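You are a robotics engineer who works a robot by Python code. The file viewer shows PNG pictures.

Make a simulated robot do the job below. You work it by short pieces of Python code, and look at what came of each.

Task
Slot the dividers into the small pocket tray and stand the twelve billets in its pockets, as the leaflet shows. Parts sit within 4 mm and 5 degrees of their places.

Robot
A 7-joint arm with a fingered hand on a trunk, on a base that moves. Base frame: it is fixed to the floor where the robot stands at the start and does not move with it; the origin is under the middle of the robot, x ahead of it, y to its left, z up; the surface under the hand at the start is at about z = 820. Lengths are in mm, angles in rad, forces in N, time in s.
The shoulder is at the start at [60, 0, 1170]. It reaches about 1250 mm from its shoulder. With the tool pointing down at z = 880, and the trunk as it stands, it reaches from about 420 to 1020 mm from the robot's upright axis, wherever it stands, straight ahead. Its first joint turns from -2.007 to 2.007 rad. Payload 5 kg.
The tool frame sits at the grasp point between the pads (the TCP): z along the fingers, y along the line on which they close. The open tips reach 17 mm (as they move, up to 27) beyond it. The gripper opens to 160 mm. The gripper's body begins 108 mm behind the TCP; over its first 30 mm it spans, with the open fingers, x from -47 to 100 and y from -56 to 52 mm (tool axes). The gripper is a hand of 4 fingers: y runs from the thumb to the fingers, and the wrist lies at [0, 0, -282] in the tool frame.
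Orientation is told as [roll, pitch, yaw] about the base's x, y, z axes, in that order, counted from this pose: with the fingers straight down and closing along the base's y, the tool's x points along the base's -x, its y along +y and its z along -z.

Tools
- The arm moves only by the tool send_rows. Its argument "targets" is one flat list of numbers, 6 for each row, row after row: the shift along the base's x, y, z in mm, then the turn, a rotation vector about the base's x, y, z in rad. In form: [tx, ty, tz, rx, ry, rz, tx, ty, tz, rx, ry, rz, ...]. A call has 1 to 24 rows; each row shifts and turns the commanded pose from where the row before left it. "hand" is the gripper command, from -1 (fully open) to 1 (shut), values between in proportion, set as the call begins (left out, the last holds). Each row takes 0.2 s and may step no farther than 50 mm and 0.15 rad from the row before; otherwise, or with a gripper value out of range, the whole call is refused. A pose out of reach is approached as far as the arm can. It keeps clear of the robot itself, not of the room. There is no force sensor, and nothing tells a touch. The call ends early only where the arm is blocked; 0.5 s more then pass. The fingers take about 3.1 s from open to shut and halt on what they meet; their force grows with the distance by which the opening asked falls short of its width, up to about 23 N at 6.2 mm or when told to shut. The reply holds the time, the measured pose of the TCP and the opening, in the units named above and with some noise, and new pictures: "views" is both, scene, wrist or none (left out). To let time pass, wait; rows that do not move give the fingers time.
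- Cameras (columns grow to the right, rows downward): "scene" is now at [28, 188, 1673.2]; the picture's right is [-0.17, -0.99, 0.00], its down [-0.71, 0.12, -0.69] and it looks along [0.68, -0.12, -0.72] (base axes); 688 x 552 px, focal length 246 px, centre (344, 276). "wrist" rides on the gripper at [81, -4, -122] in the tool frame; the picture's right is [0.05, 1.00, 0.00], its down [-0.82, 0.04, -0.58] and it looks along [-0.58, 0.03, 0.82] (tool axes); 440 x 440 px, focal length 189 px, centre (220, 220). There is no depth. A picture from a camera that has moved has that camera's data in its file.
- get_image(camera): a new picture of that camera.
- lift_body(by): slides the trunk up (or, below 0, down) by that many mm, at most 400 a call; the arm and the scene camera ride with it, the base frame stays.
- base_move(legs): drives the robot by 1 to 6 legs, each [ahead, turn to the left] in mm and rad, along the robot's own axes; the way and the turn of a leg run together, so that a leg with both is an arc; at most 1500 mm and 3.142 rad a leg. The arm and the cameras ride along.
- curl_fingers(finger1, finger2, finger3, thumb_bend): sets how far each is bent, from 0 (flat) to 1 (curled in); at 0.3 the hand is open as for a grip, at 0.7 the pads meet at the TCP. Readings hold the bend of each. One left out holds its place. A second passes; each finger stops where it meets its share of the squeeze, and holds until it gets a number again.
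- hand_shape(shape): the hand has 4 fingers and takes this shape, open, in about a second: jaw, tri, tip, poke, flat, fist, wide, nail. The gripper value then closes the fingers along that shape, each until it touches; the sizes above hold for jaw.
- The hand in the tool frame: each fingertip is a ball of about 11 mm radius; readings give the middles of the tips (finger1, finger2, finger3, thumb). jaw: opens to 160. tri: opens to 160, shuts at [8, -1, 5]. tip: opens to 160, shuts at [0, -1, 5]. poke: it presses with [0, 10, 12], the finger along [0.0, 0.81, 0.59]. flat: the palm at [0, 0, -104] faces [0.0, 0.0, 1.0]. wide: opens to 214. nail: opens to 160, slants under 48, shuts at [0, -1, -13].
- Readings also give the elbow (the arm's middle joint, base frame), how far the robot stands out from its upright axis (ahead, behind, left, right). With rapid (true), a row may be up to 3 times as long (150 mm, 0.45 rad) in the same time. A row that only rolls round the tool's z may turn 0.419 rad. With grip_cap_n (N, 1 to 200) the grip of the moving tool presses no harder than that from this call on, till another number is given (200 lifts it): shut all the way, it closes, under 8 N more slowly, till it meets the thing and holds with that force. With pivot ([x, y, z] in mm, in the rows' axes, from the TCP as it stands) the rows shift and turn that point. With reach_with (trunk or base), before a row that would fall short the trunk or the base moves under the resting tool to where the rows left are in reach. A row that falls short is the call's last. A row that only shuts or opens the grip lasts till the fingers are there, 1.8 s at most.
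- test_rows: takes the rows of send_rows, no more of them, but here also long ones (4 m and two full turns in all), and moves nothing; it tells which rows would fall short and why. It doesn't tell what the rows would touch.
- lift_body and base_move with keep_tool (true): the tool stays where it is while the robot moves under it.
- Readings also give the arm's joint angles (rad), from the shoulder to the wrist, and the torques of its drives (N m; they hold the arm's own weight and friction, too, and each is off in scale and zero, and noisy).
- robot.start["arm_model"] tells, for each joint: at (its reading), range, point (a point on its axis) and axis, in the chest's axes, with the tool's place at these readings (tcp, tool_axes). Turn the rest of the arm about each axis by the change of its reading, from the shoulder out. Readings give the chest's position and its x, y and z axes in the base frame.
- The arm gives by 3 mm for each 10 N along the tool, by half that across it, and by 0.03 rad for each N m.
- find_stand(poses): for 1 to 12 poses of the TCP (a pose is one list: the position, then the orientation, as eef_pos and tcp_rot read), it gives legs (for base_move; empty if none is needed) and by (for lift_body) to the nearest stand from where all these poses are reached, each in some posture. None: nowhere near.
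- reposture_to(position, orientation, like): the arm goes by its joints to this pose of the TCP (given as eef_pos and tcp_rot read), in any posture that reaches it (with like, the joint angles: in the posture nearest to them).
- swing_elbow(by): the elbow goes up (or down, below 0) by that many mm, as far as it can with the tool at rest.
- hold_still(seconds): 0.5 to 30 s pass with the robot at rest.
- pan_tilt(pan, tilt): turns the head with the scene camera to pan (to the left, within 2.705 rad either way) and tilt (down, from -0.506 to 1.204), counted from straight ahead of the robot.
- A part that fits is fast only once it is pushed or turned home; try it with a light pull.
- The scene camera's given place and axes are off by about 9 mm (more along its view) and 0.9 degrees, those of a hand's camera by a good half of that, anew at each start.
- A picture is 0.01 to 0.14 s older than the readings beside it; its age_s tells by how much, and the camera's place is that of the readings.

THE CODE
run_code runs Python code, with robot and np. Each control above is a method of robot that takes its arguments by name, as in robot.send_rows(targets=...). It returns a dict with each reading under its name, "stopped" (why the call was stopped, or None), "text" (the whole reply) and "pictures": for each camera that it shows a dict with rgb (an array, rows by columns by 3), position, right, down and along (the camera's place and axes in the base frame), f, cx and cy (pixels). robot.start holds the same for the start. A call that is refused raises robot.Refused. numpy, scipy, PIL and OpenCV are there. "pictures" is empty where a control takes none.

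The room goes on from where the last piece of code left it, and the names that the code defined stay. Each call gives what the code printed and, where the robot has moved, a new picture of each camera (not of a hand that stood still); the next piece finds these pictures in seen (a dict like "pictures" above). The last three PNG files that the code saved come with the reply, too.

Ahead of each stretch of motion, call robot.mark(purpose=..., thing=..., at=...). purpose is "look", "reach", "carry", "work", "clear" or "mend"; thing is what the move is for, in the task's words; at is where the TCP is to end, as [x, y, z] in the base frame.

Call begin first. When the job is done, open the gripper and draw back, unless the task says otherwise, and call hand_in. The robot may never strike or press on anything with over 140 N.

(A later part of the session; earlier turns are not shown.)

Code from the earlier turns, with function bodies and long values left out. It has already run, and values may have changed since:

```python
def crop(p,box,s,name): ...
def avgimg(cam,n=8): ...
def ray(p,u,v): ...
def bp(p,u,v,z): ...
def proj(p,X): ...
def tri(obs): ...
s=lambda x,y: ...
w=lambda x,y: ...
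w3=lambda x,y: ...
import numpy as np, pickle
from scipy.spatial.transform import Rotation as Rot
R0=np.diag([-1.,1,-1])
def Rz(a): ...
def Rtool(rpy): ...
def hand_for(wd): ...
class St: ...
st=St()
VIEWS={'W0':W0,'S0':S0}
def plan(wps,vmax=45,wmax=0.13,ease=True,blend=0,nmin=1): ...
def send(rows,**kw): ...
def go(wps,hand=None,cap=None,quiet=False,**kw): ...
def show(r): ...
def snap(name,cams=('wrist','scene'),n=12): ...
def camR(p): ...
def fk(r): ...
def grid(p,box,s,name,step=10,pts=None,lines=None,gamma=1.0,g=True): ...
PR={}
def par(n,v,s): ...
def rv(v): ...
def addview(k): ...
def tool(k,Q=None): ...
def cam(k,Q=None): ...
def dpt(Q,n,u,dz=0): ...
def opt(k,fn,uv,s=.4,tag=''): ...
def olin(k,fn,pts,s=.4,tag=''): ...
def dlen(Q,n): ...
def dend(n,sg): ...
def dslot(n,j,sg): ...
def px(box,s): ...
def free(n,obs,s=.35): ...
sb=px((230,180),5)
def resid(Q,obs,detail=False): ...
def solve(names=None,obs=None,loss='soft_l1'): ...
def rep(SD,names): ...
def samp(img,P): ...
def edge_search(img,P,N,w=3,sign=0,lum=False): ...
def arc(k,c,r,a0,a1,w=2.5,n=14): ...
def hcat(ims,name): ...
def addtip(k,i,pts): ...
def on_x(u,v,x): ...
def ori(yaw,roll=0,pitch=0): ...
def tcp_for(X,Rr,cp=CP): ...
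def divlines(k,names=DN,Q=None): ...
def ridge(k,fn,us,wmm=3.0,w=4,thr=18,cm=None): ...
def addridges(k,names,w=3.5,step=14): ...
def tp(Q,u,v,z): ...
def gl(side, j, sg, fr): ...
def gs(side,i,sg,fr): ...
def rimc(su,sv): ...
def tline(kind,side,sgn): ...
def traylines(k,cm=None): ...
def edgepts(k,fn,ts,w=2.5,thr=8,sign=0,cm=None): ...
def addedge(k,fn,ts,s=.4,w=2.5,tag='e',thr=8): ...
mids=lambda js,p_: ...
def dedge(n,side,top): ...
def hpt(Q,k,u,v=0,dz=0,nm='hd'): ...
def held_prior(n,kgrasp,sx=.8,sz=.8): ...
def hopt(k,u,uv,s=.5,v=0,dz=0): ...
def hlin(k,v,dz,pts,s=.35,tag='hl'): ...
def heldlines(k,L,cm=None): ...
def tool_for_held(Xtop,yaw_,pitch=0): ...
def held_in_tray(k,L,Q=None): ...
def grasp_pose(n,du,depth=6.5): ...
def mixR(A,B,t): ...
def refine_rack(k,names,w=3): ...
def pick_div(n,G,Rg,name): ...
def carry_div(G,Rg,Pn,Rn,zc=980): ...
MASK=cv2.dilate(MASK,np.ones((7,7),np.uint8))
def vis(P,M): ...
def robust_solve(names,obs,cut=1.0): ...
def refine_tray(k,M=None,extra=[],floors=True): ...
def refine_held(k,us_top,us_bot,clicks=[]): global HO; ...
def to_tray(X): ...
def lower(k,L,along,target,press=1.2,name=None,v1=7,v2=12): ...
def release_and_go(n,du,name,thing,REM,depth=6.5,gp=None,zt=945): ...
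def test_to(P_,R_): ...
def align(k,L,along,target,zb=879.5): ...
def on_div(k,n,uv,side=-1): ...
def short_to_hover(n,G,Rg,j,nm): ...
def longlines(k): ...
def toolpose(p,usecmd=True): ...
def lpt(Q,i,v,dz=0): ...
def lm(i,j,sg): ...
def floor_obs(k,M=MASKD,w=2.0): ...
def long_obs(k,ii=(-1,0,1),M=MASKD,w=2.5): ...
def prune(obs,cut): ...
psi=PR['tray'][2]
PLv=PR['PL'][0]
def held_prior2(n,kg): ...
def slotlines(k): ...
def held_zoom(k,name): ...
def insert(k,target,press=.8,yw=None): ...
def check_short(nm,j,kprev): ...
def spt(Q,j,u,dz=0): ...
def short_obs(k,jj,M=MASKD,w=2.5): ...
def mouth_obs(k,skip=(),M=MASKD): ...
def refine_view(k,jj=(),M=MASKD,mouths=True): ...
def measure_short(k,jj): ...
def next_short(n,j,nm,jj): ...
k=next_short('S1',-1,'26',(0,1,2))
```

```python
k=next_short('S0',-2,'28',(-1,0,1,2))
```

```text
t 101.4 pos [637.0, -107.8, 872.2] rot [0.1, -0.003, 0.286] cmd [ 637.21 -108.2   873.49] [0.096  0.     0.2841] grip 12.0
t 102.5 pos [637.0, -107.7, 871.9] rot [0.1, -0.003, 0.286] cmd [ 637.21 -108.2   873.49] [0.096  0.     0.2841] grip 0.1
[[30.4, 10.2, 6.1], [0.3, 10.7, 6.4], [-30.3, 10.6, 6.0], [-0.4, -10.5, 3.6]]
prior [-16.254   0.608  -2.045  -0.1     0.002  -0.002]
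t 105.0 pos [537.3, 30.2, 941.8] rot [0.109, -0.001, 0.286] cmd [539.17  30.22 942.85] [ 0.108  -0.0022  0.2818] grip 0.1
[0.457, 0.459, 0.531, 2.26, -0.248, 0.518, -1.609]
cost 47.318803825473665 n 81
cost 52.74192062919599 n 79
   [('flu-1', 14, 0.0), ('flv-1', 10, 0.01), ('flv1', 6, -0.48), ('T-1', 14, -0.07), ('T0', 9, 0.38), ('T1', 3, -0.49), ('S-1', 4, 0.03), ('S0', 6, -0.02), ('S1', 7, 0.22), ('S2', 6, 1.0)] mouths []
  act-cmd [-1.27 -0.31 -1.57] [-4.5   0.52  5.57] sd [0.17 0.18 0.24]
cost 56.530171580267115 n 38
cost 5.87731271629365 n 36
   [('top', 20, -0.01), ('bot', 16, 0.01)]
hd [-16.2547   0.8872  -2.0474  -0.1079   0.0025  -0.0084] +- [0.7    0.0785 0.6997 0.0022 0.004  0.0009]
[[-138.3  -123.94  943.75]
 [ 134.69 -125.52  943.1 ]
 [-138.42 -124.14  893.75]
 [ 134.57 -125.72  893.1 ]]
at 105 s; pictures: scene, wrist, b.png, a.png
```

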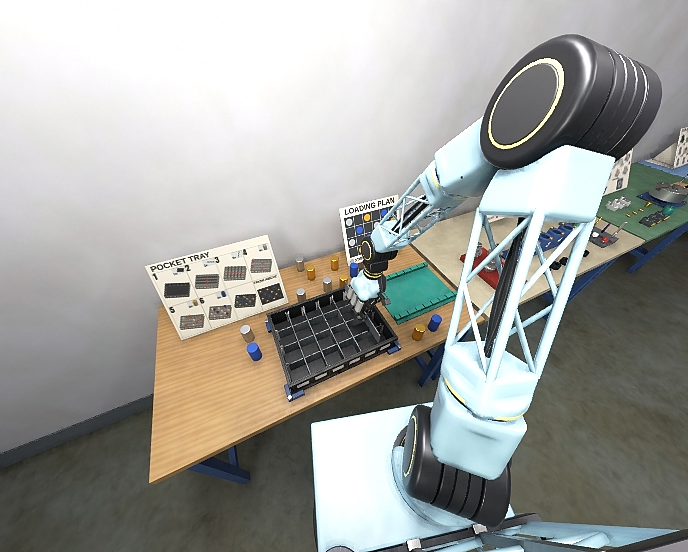

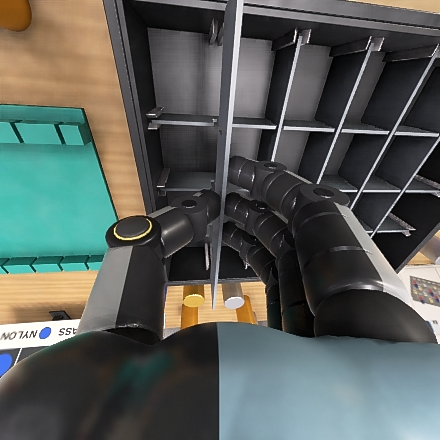

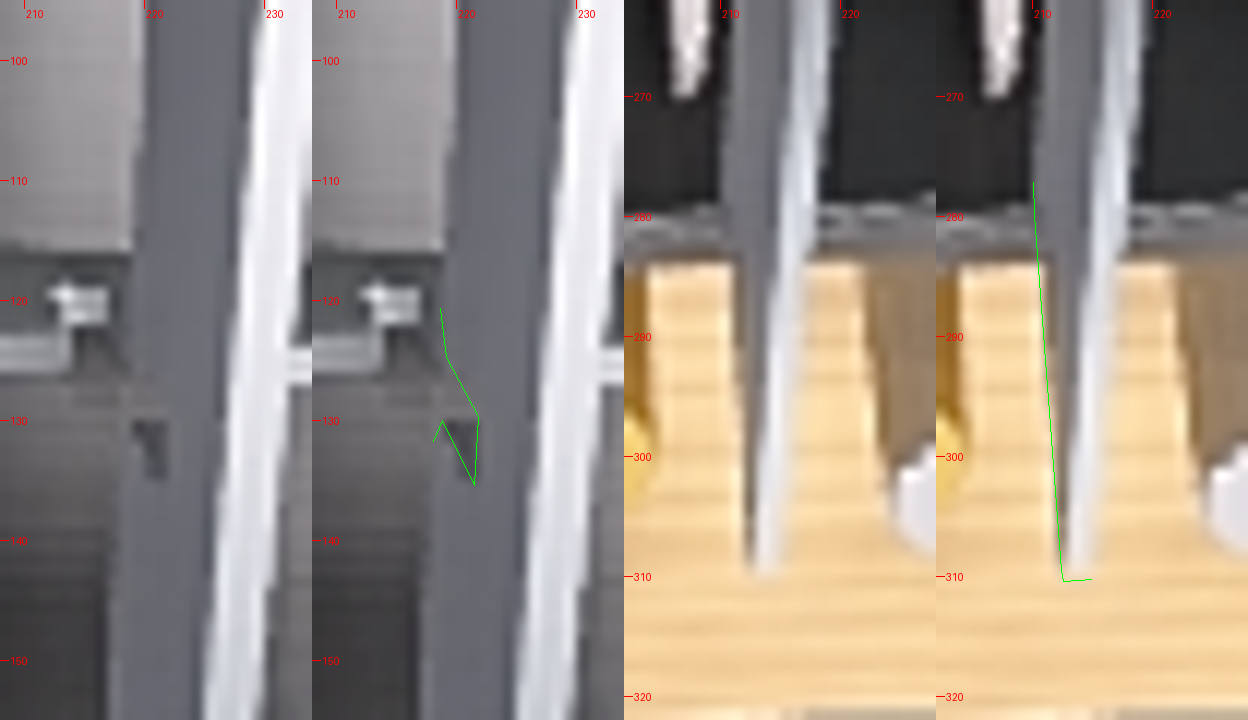

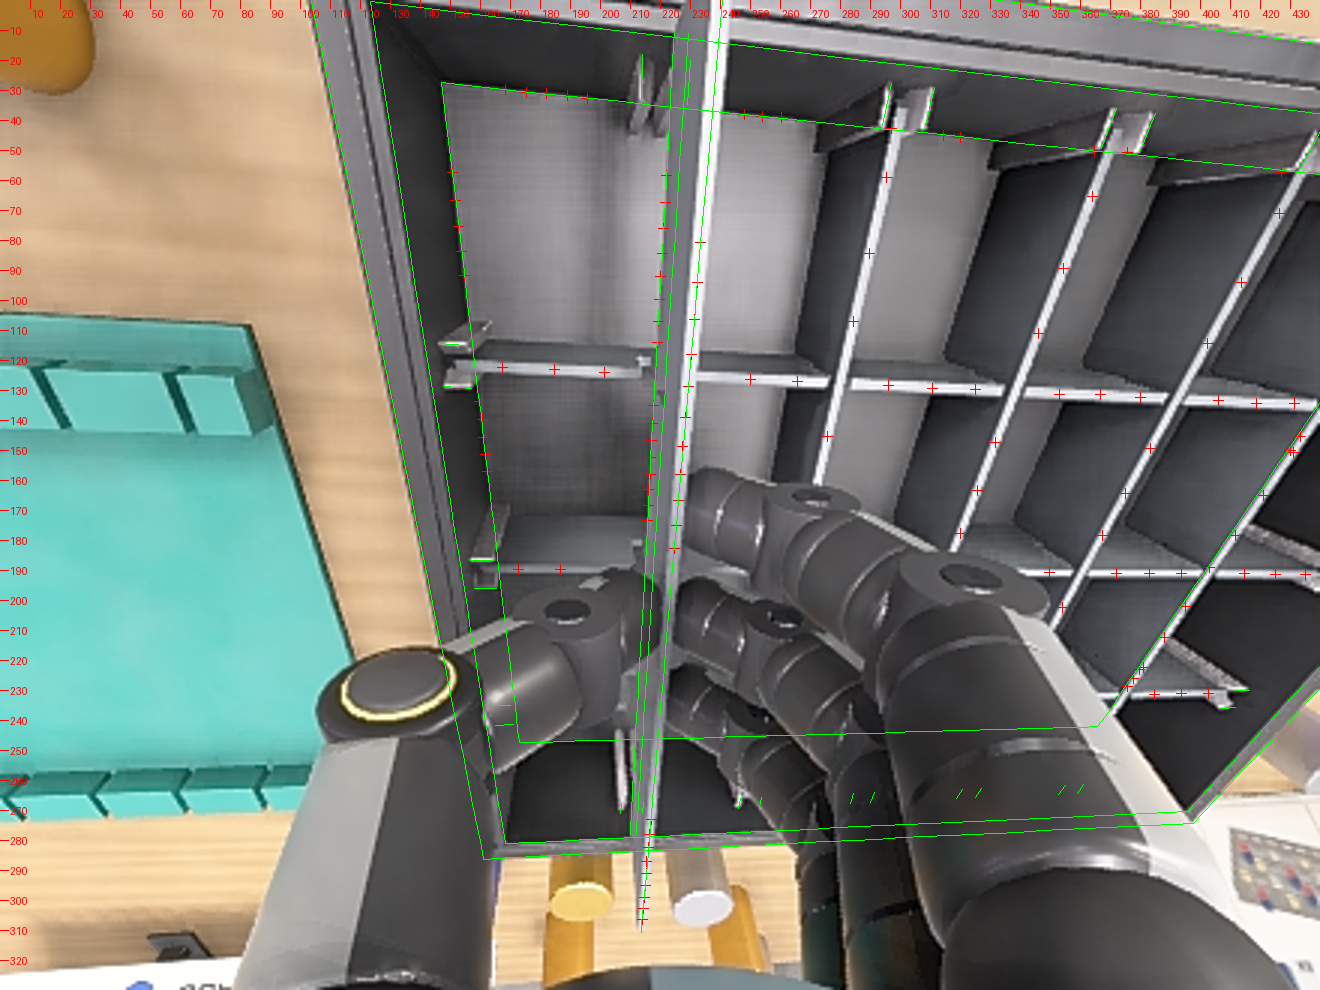

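```python
def insert(k,target,press=.8):
    t,R=tool(k); zf=PR['zf'][0]
    Pn,Rn=tool_for_held(tp(PR,target[0],target[1],zf+50-press),psi)
    dv=(Rn*Rot.from_matrix(R@R0).inv()).as_rotvec(); P1=st.p+Pn-t; dz=Pn[2]-t[2]; print('corr',Pn-t,dv*1000)
    steps=np.array([4,7,7,7,7,9,9,8,8,7.]); steps*=-dz/steps.sum()
    rows=[np.r_[(Pn-t)[:2],0,dv]]+[[0,0,-s_,0,0,0] for s_ in steps]
    r=send(rows); show(r); return r
r=insert(k,(-.4,-2*PLv+.2),press=1.2)
check_short('29',-2,k)
```

```text
corr [  1.51  -0.11 -72.43] [ 4.58 -1.17  5.8 ]
t 107.6 pos [541.3, 30.2, 871.1] rot [0.115, -0.005, 0.288] cmd [540.68  30.11 870.43] [ 0.1121 -0.0046  0.2876] grip 0.1
[[30.4, 10.2, 6.1], [0.3, 10.7, 6.4], [-29.8, 8.7, 6.3], [-0.4, -10.5, 3.6]] [-1.75, -30.28, 3.49, -6.76, 0.28, -0.09, 0.2]
[[-135.11 -124.05  872.55]
 [ 137.88 -125.68  873.35]
 [-134.96 -123.66  822.55]
 [ 138.03 -125.3   823.35]]
at 108 s; pictures: scene, wrist, a.png, b.png
```

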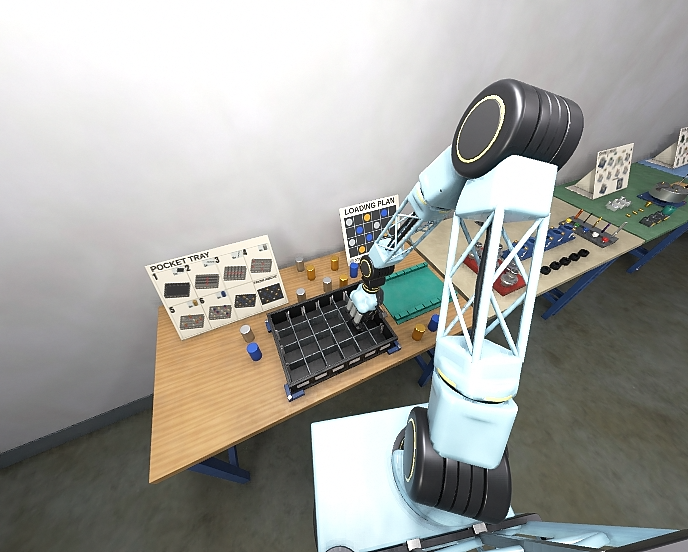

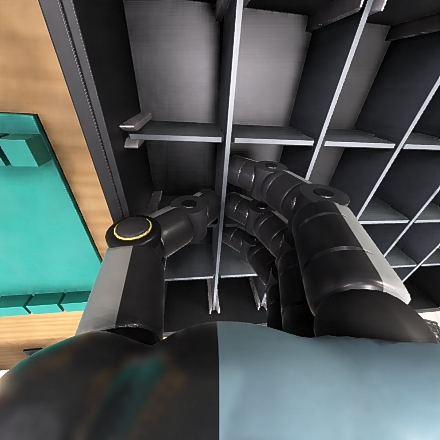

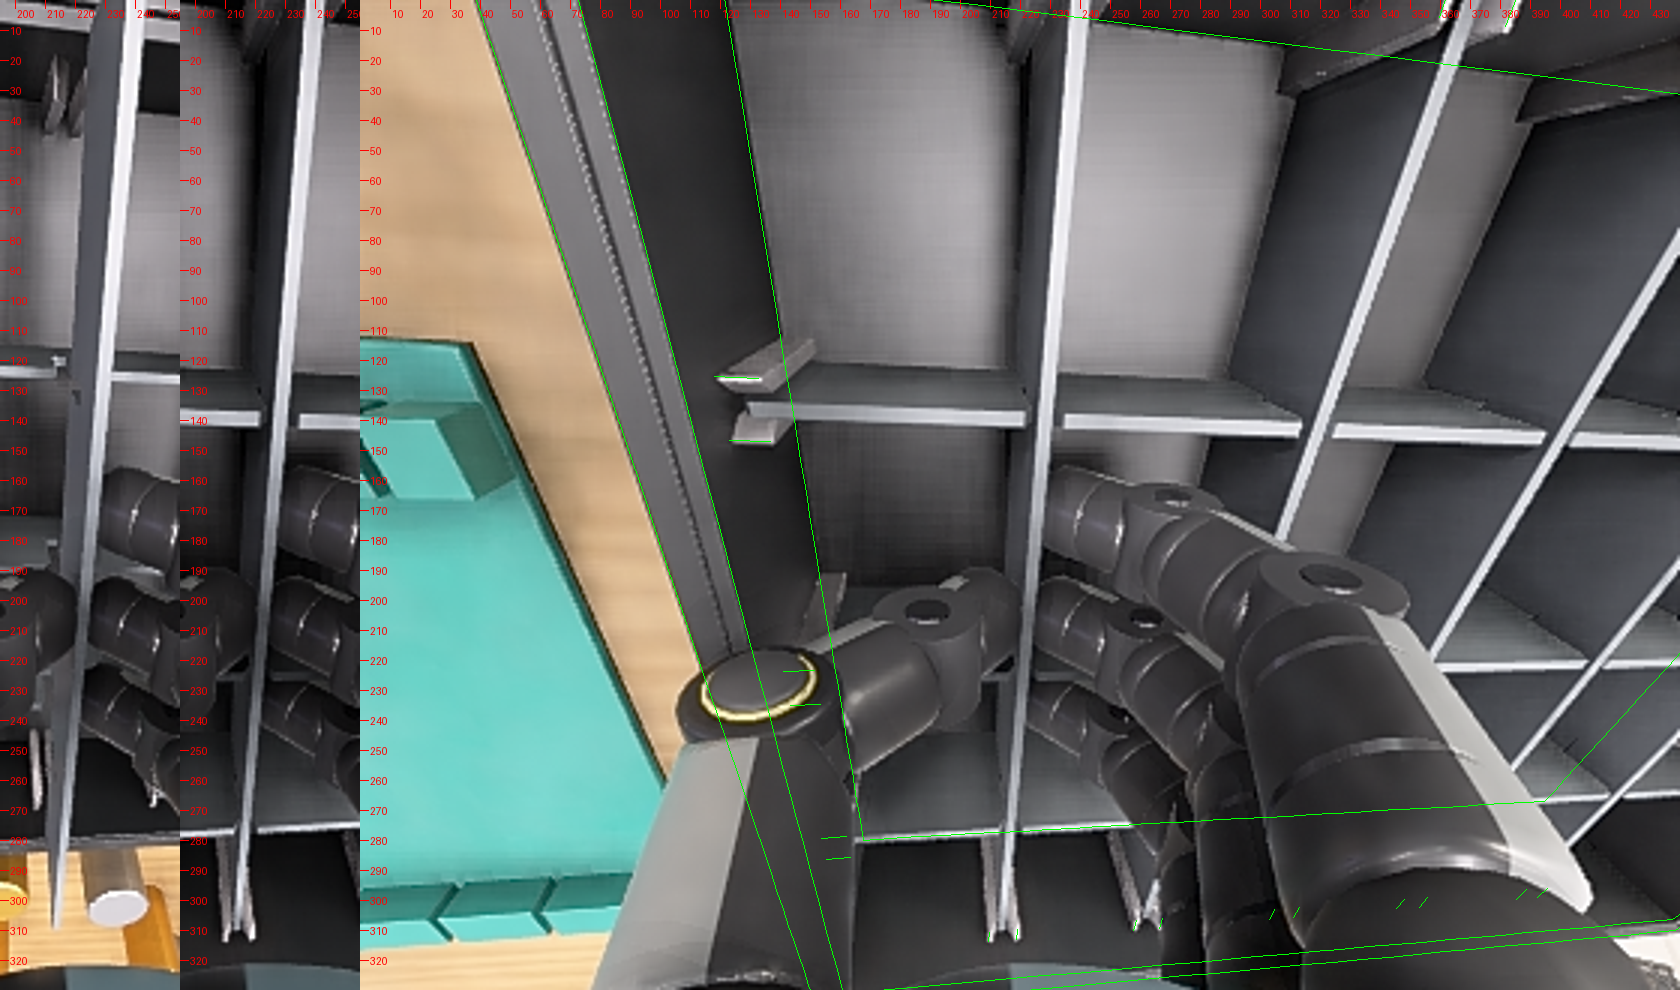

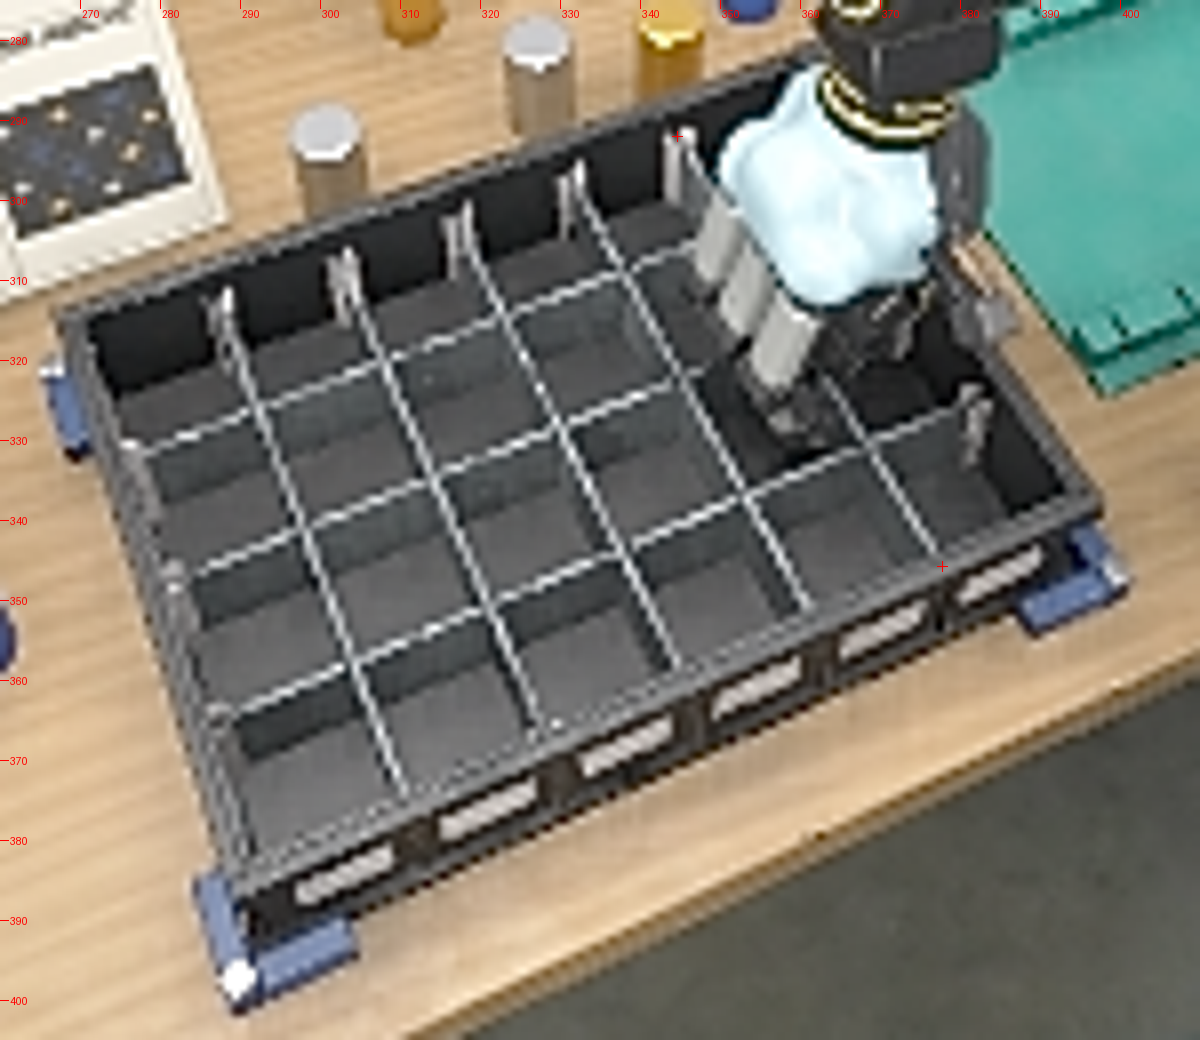

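```python
B0=dict(st1=(348,398),st2=(486,502),st3=(354,559),st4=(77,747),br1=(402,440),br2=(523,392),br3=(568,488),br4=(950,738),ny1=(620,423),ny2=(114,837),ny3=(1033,690))
cS=cam('S0'); BL={n:bp(cS,*sb(*q),886)[:2] for n,q in B0.items()}; BL['ny4']=PR['ny4'][:2].copy()
for n in BL: par('b'+n,BL[n],[6,6]); print(n,BL[n],to_tray([*BL[n],0])[:2])
par('br',[17],[3]); par('bz',[886],[6])
def circ(Q,n,A,z=None,r=None):
    A=np.asarray(A,float); r=Q['br'][0] if r is None else r; c=Q['b'+n]
    return np.stack([c[0]+r*np.cos(A),c[1]+r*np.sin(A),np.full(A.shape,Q['bz'][0] if z is None else z)],-1)
AA=np.linspace(0,2*np.pi,33)
def bil_lines(k,ns,zb=816):
    cm=cam(k); L=[]
    for n in ns:
        for z in(None,zb):
            X=circ(PR,n,AA,z)
            if ((X-cm['position'])@cm['along']).min()>30: L.append(proj(cm,X))
    return L
grid(VIEWS['W6'],(270,90,440,240),7,'a.png',lines=bil_lines('W6',BL))
grid(VIEWS['W0'],(90,0,240,70),8,'b.png',lines=bil_lines('W0',BL))
grid(VIEWS['S9'],(230,240,450,370),6,'c.png',lines=bil_lines('S9',BL))
```

```text
st1 [902.98 253.6 ] [395.18 -13.4 ]
st2 [751.24 140.01] [217.63 -79.74]
st3 [703.66 255.49] [204.43  44.45]
st4 [554.49 461.52] [119.2 284.1]
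br1 [838.94 207.05] [320.64 -40.07]
br2 [886.85  89.68] [ 333.62 -166.17]
br3 [757.07  67.04] [ 202.71 -151.41]
br4 [ 464.47 -172.19] [-145.34 -298.73]
ny1 [831.4   6.6] [ 257.05 -230.31]
ny2 [477.46 428.23] [ 35.92 273.82]
ny3 [ 495.05 -250.46] [-137.99 -382.45]
ny4 [1044.71 -278.57] [ 381.59 -563.95]
at 108 s; pictures: a.png, b.png, c.png
```

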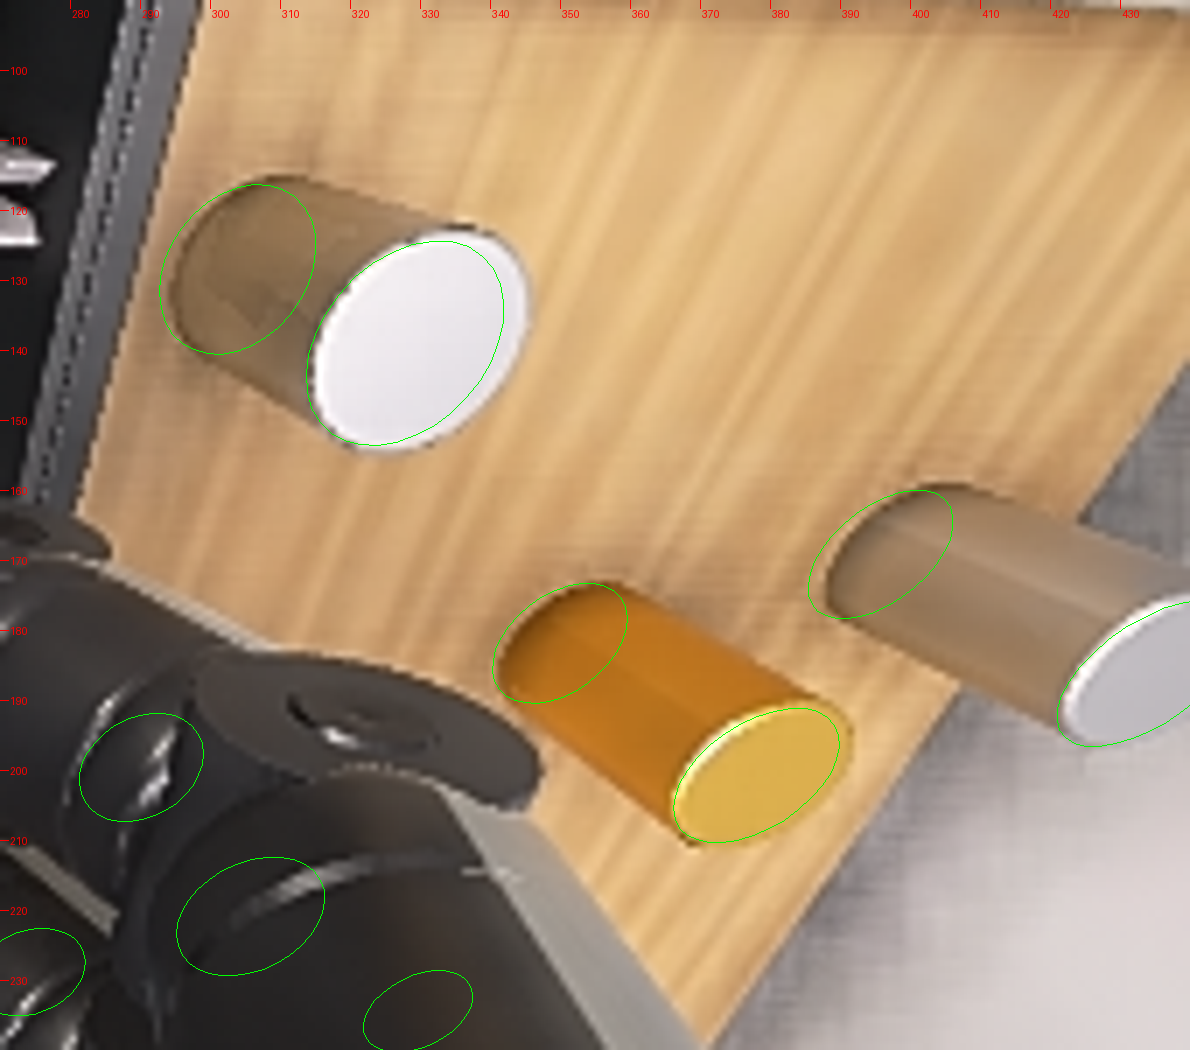

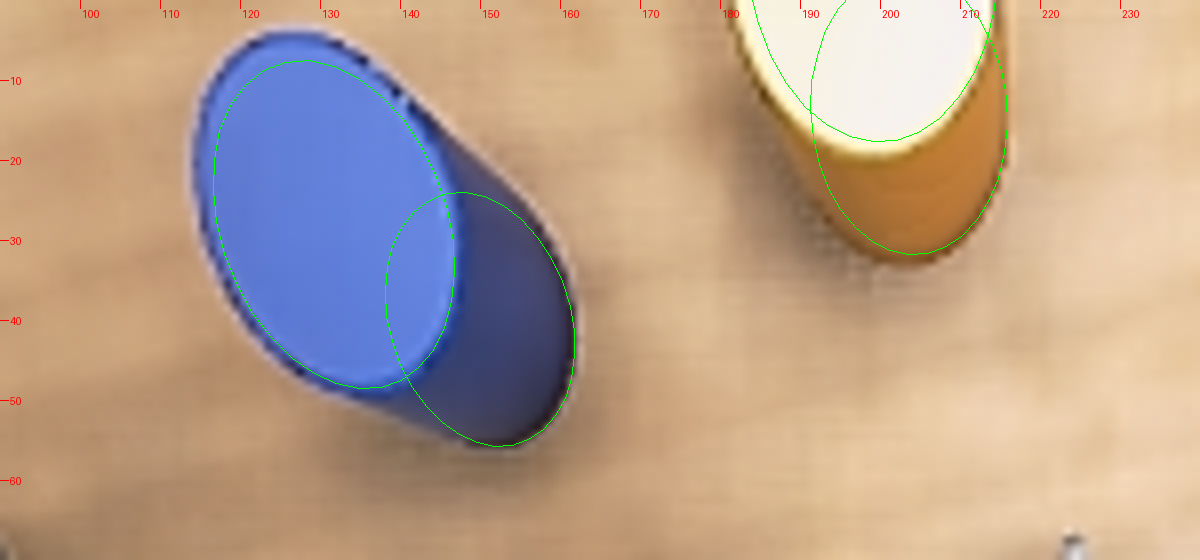

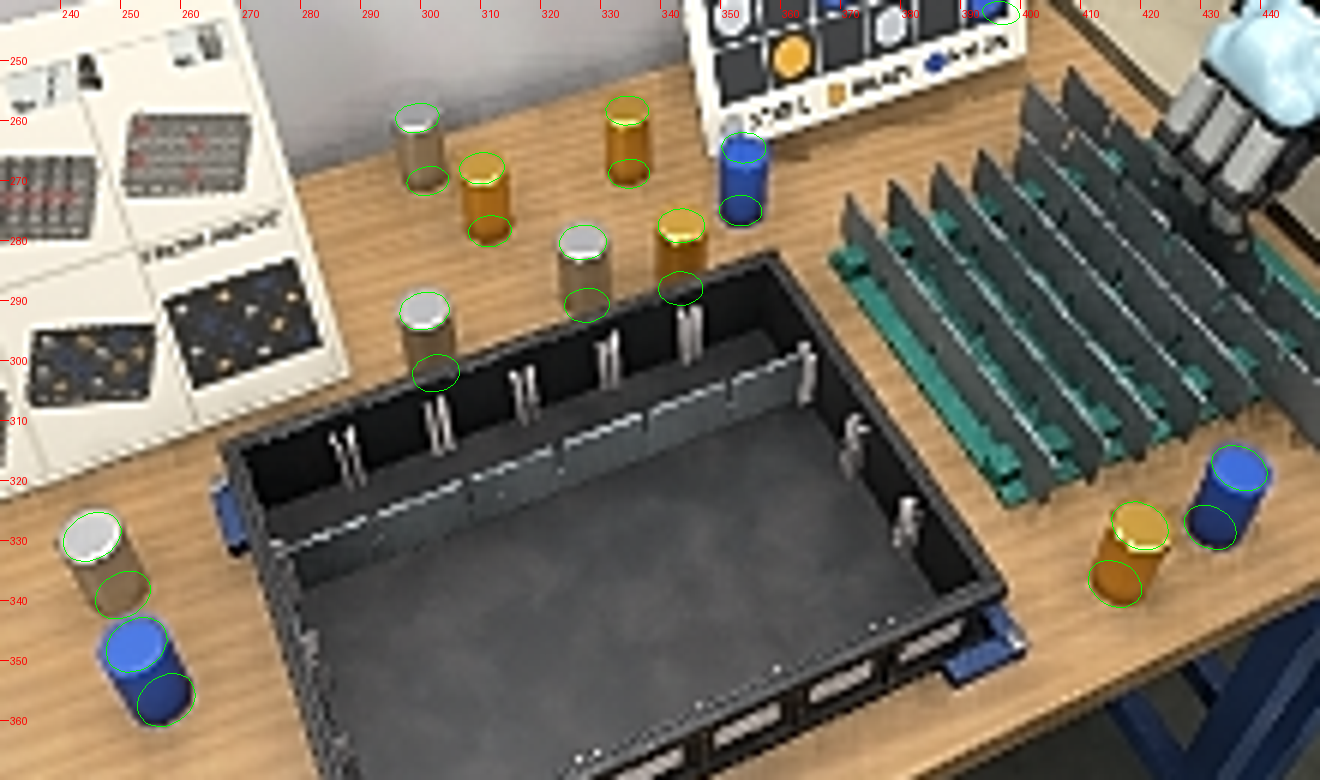

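```python
par('ztab',[816],[4]); PR['br'][0]=18.2; PR['bz'][0]=888
def bil_obs(k,n,parts='tsb',M=None,w=2.5,thr=9,s=.5,top_all=True):
    cm=cam(k); img=VIEWS[k]['rgb']; c=PR['b'+n]; dc=c-cm['position'][:2]; a0=np.arctan2(dc[1],dc[0]); D=np.linalg.norm(dc); r=PR['br'][0]
    beta=np.arccos(min(1,r/D)) # half angle of the side that faces the camera
    items=[]
    if 't' in parts:
        for A in a0+np.linspace(-(np.pi-beta)+.1,np.pi-beta-.1,12): items.append((A,'t',0))
        if top_all:
            for A in a0+np.pi+np.linspace(-beta+.3,beta-.3,7): items.append((A,'n',0))
    if 'b' in parts:
        for A in a0+np.pi+np.linspace(-beta+.15,beta-.15,8): items.append((A,'b',0))
    if 's' in parts:
        for sg in(-1,1):
            for h in (np.linspace(.12,.88,5) if 'b' in parts else np.linspace(.55,.9,3)): items.append((a0+np.pi+sg*beta,'s',h))
    def pt(Q,A,kind,h,dA=0,dh=0):
        z={'t':Q['bz'][0]-.3,'n':Q['bz'][0]-.5,'b':Q['ztab'][0]+.3}.get(kind,Q['ztab'][0]+(h+dh)*(Q['bz'][0]-Q['ztab'][0]))
        rr=Q['br'][0]-(0 if kind=='s' else .4); cc=Q['b'+n]; return np.array([cc[0]+rr*np.cos(A+dA),cc[1]+rr*np.sin(A+dA),z])
    P=proj(cm,[pt(PR,*i) for i in items]); T=proj(cm,[pt(PR,*i,*( (0,.02) if i[1]=='s' else (.02,0))) for i in items])-P; T/=np.linalg.norm(T,axis=1)[:,None]; N=np.stack([-T[:,1],T[:,0]],1)
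    Hh,Ww=img.shape[:2]; ok=(P[:,0]>4)&(P[:,0]<Ww-4)&(P[:,1]>4)&(P[:,1]<Hh-4)
    if M is not None: i_=np.clip(P.astype(int),0,439); ok&=M[i_[:,1],i_[:,0]]==0
    items=[i for i,o in zip(items,ok) if o]; P=P[ok];N=N[ok]
    if len(items)<3: return []
    q,sn=edge_search(img,P,N,w); ok=sn>thr; items=[i for i,o in zip(items,ok) if o]; q=q[ok];N=N[ok]
    if len(items)<3: return []
    fn=lambda Q,cm:((proj(cm,[pt(Q,*i) for i in items])-q)*N).sum(1)
    return [(k,fn,'f',q,s,n)]
for kk in('W22','W24','W26','W28'): pass
PAIRS=[('W6','st3','tsb'),('W6','br1','tsb'),('W6','st1','tsb'),('W7','st3','ts'),('W11','st3','t'),('W0','ny3','tsb'),('W0','br4','tsb'),('W0','ny1','tsb'),('W1','ny4','tsb'),('W1','st2','ts'),('W1','br2','t'),('W2','ny4','sb'),('W5','ny3','tsb'),('W5','br4','tsb'),('W5','br1','t'),('W22','ny2','ts'),('W24','ny2','ts'),('W22','ny1','ts'),('W22','st3','t'),('W26','st4','t'),('W28','st2','t'),('W28','br3','t'),('W19','br3','t'),('W26','st2','t')]
PAIRS+=[('S0',n,'tsb' if n not in('st2','st3','br3','st4') else 'ts') for n in BL if n!='ny4']
PR['bst3']+=2.5*Rz(psi)[:2,0]; PR['bst1']+=4*Rz(psi)[:2,0]
for it,w_ in enumerate((3.5,2.5,2)):
    BO=[]
    for kk,n,parts in PAIRS: BO+=bil_obs(kk,n,parts,None if kk in('W0','S0','W1','W2') else MASK,w=w_ if kk[0]=='W' else 1.5,s=.5 if kk[0]=='W' else .6)
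    SD=solve(['br','bz','ztab']+['b'+n for n in BL],BO)
rep(SD,['br','bz','ztab']+['b'+n for n in BL])
print([(o[0],o[5],len(e),round(float(np.sqrt((e**2).mean())),2)) for o,e in zip(BO,resid(PR,BO,True))])
zb=PR['ztab'][0]
grid(VIEWS['W6'],(270,90,440,240),6,'a.png',lines=bil_lines('W6',['st3','br1','st1'],zb))
hcat([grid(VIEWS['W1'],(165,255,225,310),9,None,lines=bil_lines('W1',['ny4'],zb)),grid(VIEWS['W1'],(370,210,440,290),9,None,lines=bil_lines('W1',['st2','br3','br2'],zb))],'b.png')
grid(VIEWS['S0'],(230,240,450,370),6,'c.png',lines=bil_lines('S0',B0,zb))
for n in('cardBR','gridBR','c53','c33','c42','c22','c13','c02','legN'): print(n,PR[n],to_tray(PR[n]))
```

```text
cost 909.5882792987046 n 875
cost 604.1949166040968 n 878
cost 547.007722838604 n 875
br [18.9338] +- [0.0394]
bz [886.1498] +- [0.1146]
ztab [819.0216] +- [0.2816]
bst1 [904.8157 255.9392] +- [0.4027 0.1776]
bst2 [753.6202 140.6703] +- [0.2392 0.25  ]
bst3 [705.9154 256.4811] +- [0.1576 0.086 ]
bst4 [555.5038 463.1976] +- [0.3441 0.4311]
bbr1 [840.3114 207.4026] +- [0.2774 0.1646]
bbr2 [884.4524  88.8704] +- [0.6505 0.5724]
bbr3 [759.2004  66.4894] +- [0.358  0.2293]
bbr4 [ 464.2449 -173.6609] +- [0.1212 0.146 ]
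bny1 [826.7329   7.8977] +- [0.3007 0.1785]
bny2 [476.7642 430.0129] +- [0.149  0.2549]
bny3 [ 493.899  -251.4681] +- [0.0914 0.1356]
bny4 [1050.0554 -277.2895] +- [0.5075 0.2371]
[('W6', 'st3', 37, 0.49), ('W6', 'br1', 33, 0.44), ('W6', 'st1', 25, 0.27), ('W7', 'st3', 23, 0.52), ('W11', 'st3', 14, 0.59), ('W0', 'ny3', 36, 0.42), ('W0', 'br4', 21, 0.58), ('W0', 'ny1', 36, 0.4), ('W1', 'ny4', 37, 0.22), ('W1', 'st2', 25, 0.56), ('W1', 'br2', 8, 0.66), ('W2', 'ny4', 18, 0.23), ('W5', 'ny3', 20, 0.56), ('W5', 'br4', 16, 0.89), ('W5', 'br1', 12, 0.5), ('W22', 'ny2', 17, 0.35), ('W24', 'ny2', 25, 0.35), ('W22', 'ny1', 24, 0.51), ('W22', 'st3', 18, 0.61), ('W26', 'st4', 19, 0.62), ('W28', 'st2', 19, 0.46), ('W28', 'br3', 18, 0.59), ('W19', 'br3', 19, 0.55), ('W26', 'st2', 19, 0.58), ('S0', 'st1', 29, 0.42), ('S0', 'st2', 23, 0.33), ('S0', 'st3', 23, 0.34), ('S0', 'st4', 23, 0.35), ('S0', 'br1', 35, 0.31), ('S0', 'br2', 35, 0.54), ('S0', 'br3', 23, 0.44), ('S0', 'br4', 35, 0.28), ('S0', 'ny1', 36, 0.31), ('S0', 'ny2', 37, 0.33), ('S0', 'ny3', 37, 0.23)]
cardBR [ 929.41 -256.02  864.8 ] [ 277.28 -509.89  864.8 ]
gridBR [ 937.9  -236.13  901.87] [ 291.02 -493.19  901.87]
c53 [ 940.28 -213.74  922.21] [ 299.6  -472.38  922.21]
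c33 [ 915.25 -127.61  922.34] [ 299.79 -382.68  922.34]
c42 [ 944.47 -165.72  966.11] [ 317.12 -427.47  966.11]
c22 [919.81 -79.47 965.86] [ 317.71 -337.76  965.86]
c13 [889.93 -41.29 922.09] [ 299.76 -292.73  922.09]
c02 [895.84   7.74 965.23] [ 319.21 -247.33  965.23]
legN [ 910.27 -168.35  882.92] [ 283.56 -420.38  882.92]
at 108 s; pictures: a.png, b.png, c.png
```

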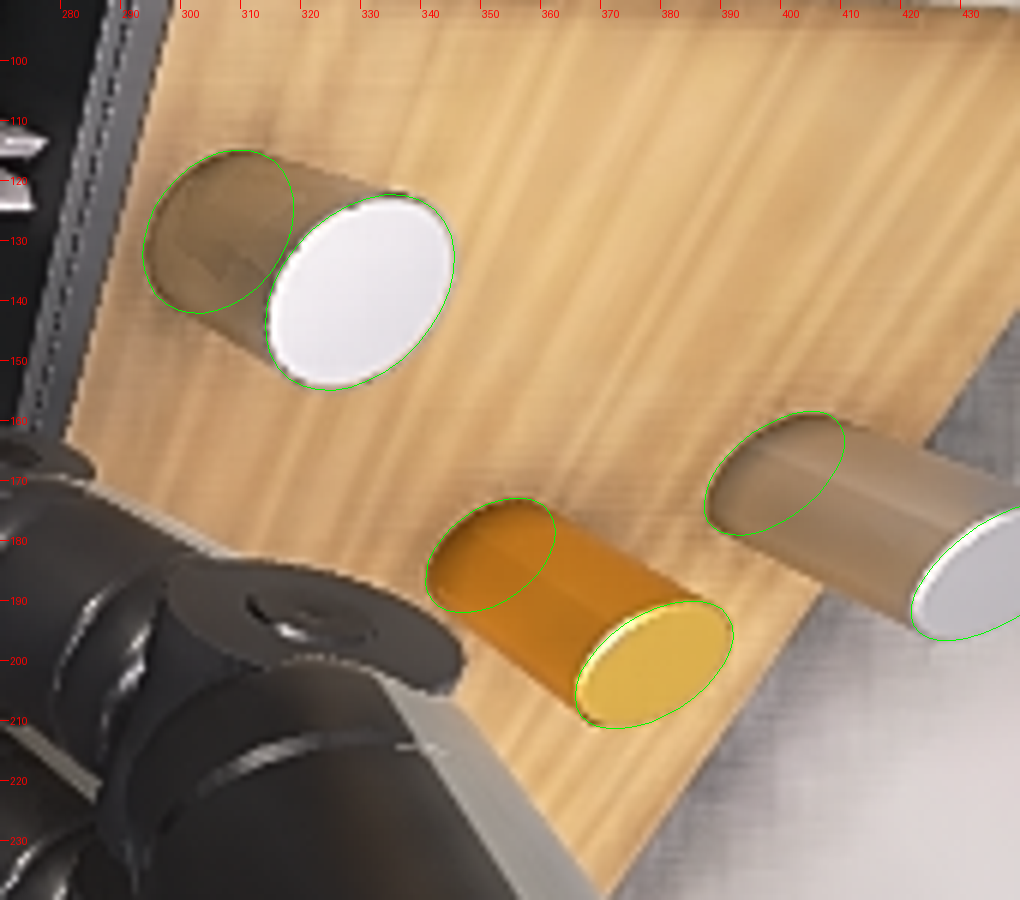

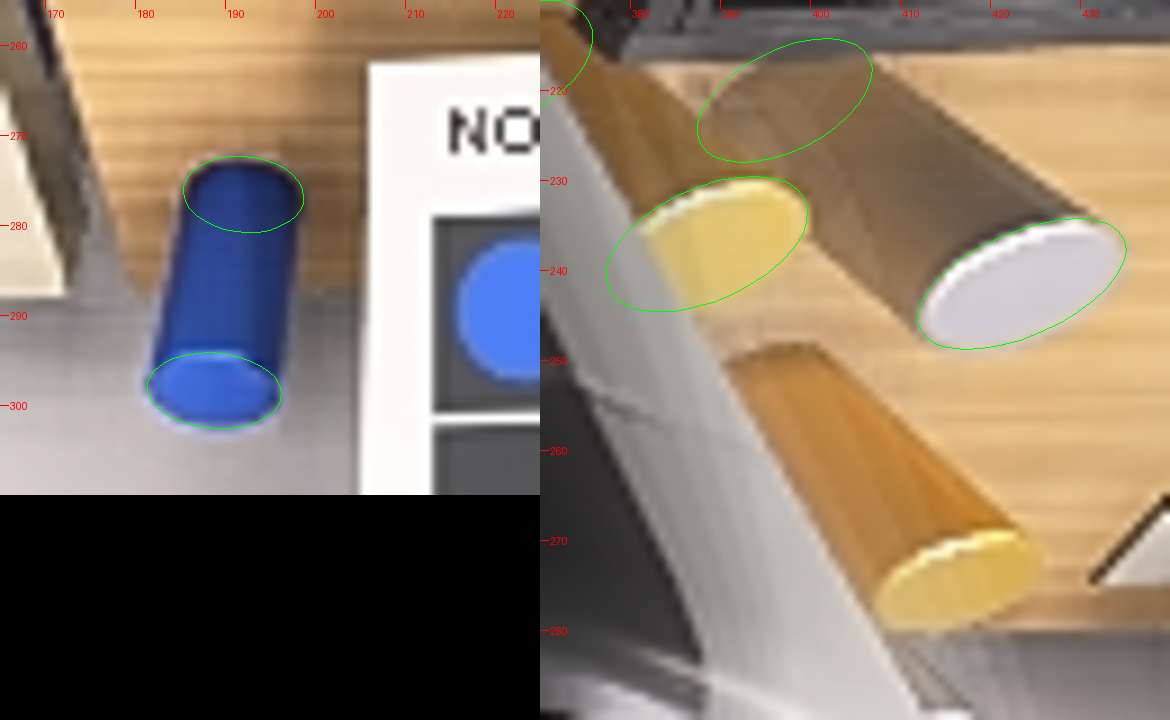

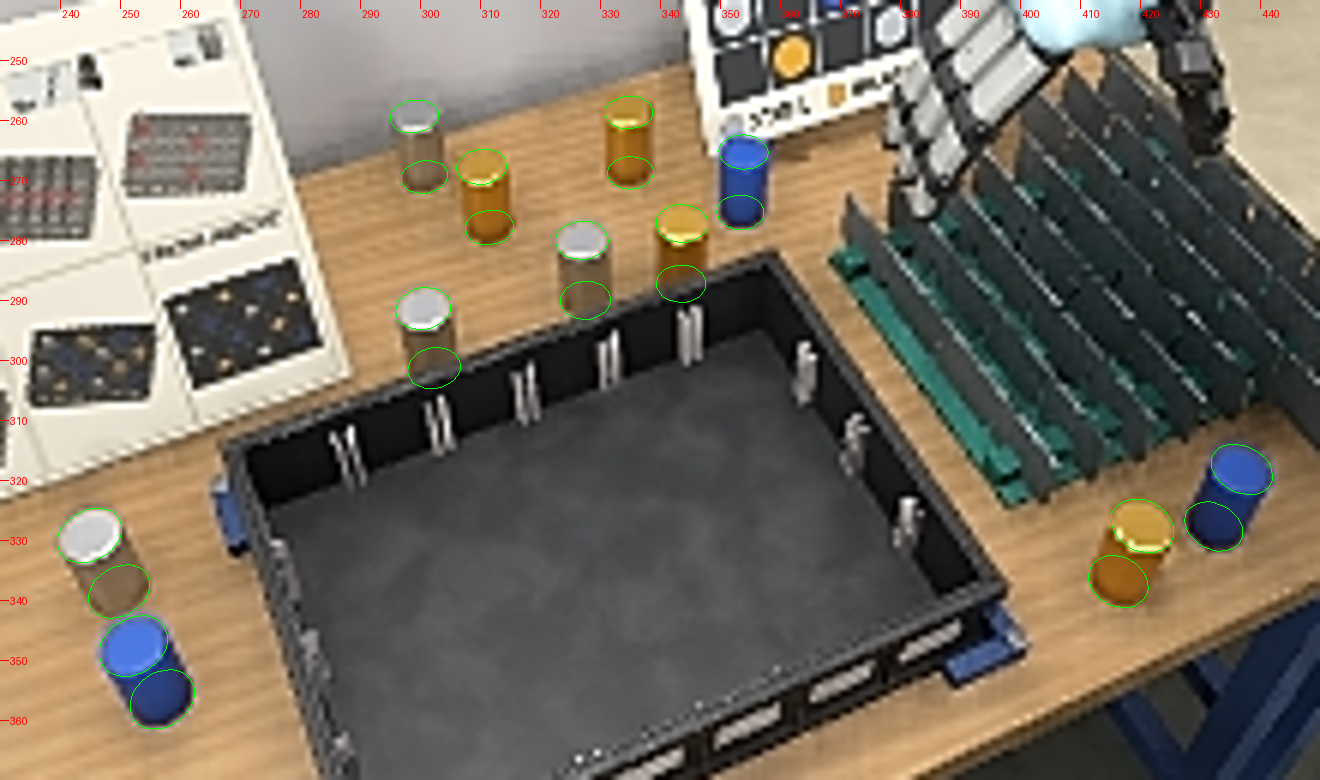

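```python
cS=cam('S9')
grid(VIEWS['S9'],(0,380,200,500),5,'a.png'); grid(VIEWS['S21'],(330,185,420,275),12,'b.png')
print('wall foot',[to_tray(bp(cS,*q,0)) for q in[(5,468),(140,420)]])
print('table far edge',[to_tray(bp(cS,*q,819)) for q in[(160,306),(280,270),(340,252)]],[to_tray(bp(cam('W6'),*q,819)) for q in[(371,240),(438,143)]],to_tray(bp(cam('W2'),191.2,306,819)))
def on_card(cm,uv):
    o=to_tray(cm['position']); d=ray(cm,*uv)@Rz(psi); s_=(277.3+(o[2]-864.8)*.41-o[0])/(d[0]-.41*d[2]); return o+s_*d
print('card',[on_card(cam('S21'),q) for q in[(339.3,208.5),(398.5,194.3),(401,249),(348.3,266)]],on_card(cam('W0'),(288,249)))
cS0=cam('S0'); sa=px((135,225),7)
X,e=tri([(cS0,*sa(1075,541)),(cam('W6'),331.7,83.7),(cam('W7'),358.5,82.7)]); print('leaflet BR',to_tray(X),e)
X,e=tri([(cS0,*sa(1018,497)),(cam('W6'),373,59),(cam('W19'),208.7,296.7)]); print('blue dot',to_tray(X),e)
X,e=tri([(cS0,*sa(1004,451)),(cam('W6'),406.7,57.3),(cam('W19'),209.3,314.7)]); print('brass dot',to_tray(X),e)
grid(VIEWS['W18'],(150,290,300,335),8,'c.png')
```

```text
wall foot [array([ 455.17, 1721.59,    0.  ]), array([ 409.74, 1093.38,    0.  ])]
table far edge [array([439.43, 601.53, 819.  ]), array([437.03,  81.29, 819.  ]), array([ 435.54, -241.23,  819.  ])] [array([ 437.94, -179.04,  819.  ]), array([437.6,  34.5, 819. ])] [ 436.75 -608.6   819.  ]
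card [array([ 379.92, -213.48, 1115.1 ]), array([ 379.44, -513.41, 1113.93]), array([ 277.59, -509.6 ,  865.51]), array([ 277.96, -211.8 ,  866.42])] [ 280.14 -209.34  871.74]
leaflet BR [217.75 101.25 828.97] [array([0.1, 0.2]), array([-0.3,  0.3]), array([ 1.7, -0.6])]
blue dot [241.39 124.99 857.87] [array([0.2, 0.2]), array([0.6, 0.4]), array([0.4, 0.1])]
brass dot [256.1  124.9  885.66] [array([0.1, 0.1]), array([0.2, 0.4]), array([0.2, 0. ])]
at 108 s; pictures: a.png, b.png, c.png
```

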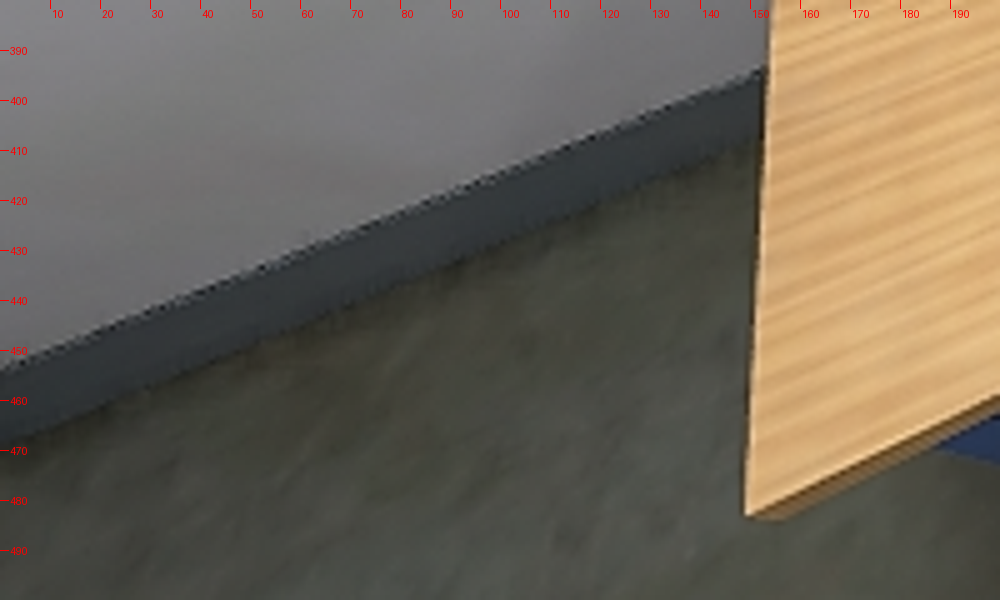

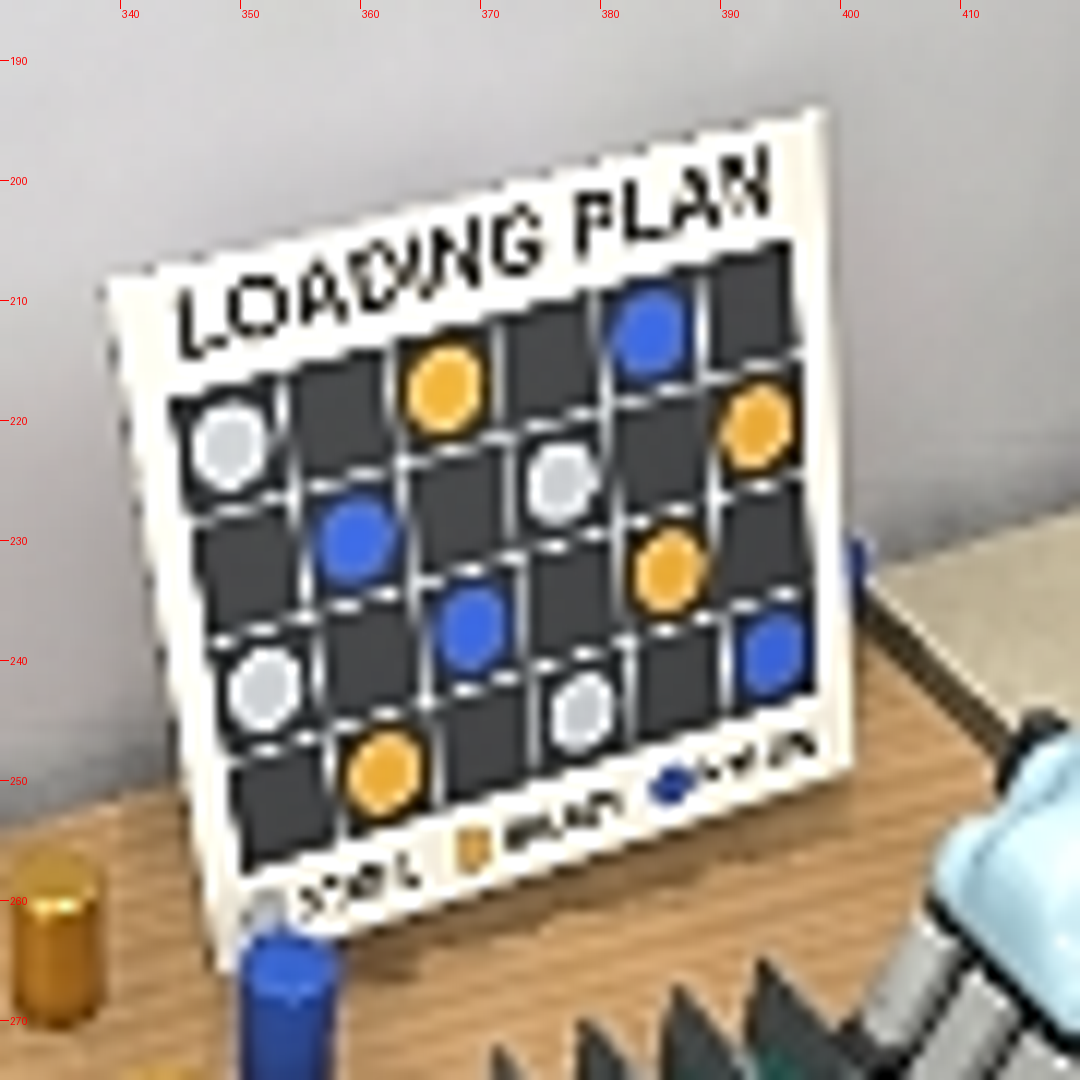

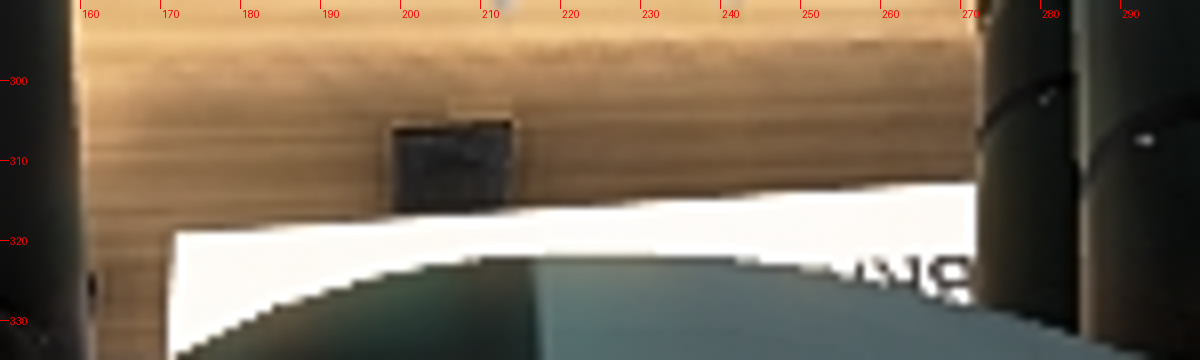

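```python
print('wall foot',[to_tray(bp(cam('S9'),*q,0)) for q in[(5,467),(80,435),(140,411)]])
hcat([grid(VIEWS['W24'],(215,270,285,325),9,None),grid(VIEWS['W22'],(190,272,260,325),9,None)],'a.png')
hcat([grid(VIEWS['W5'],(370,110,440,280),6,None),grid(VIEWS['W1'],(390,230,440,310),10,None)],'b.png')
grid(VIEWS['S9'],(520,130,688,260),7,'c.png')
```

```text
wall foot [array([ 460.71, 1723.39,    0.  ]), array([ 468.7 , 1397.88,    0.  ]), array([ 465.82, 1097.56,    0.  ])]
at 108 s; pictures: a.png, b.png, c.png
```

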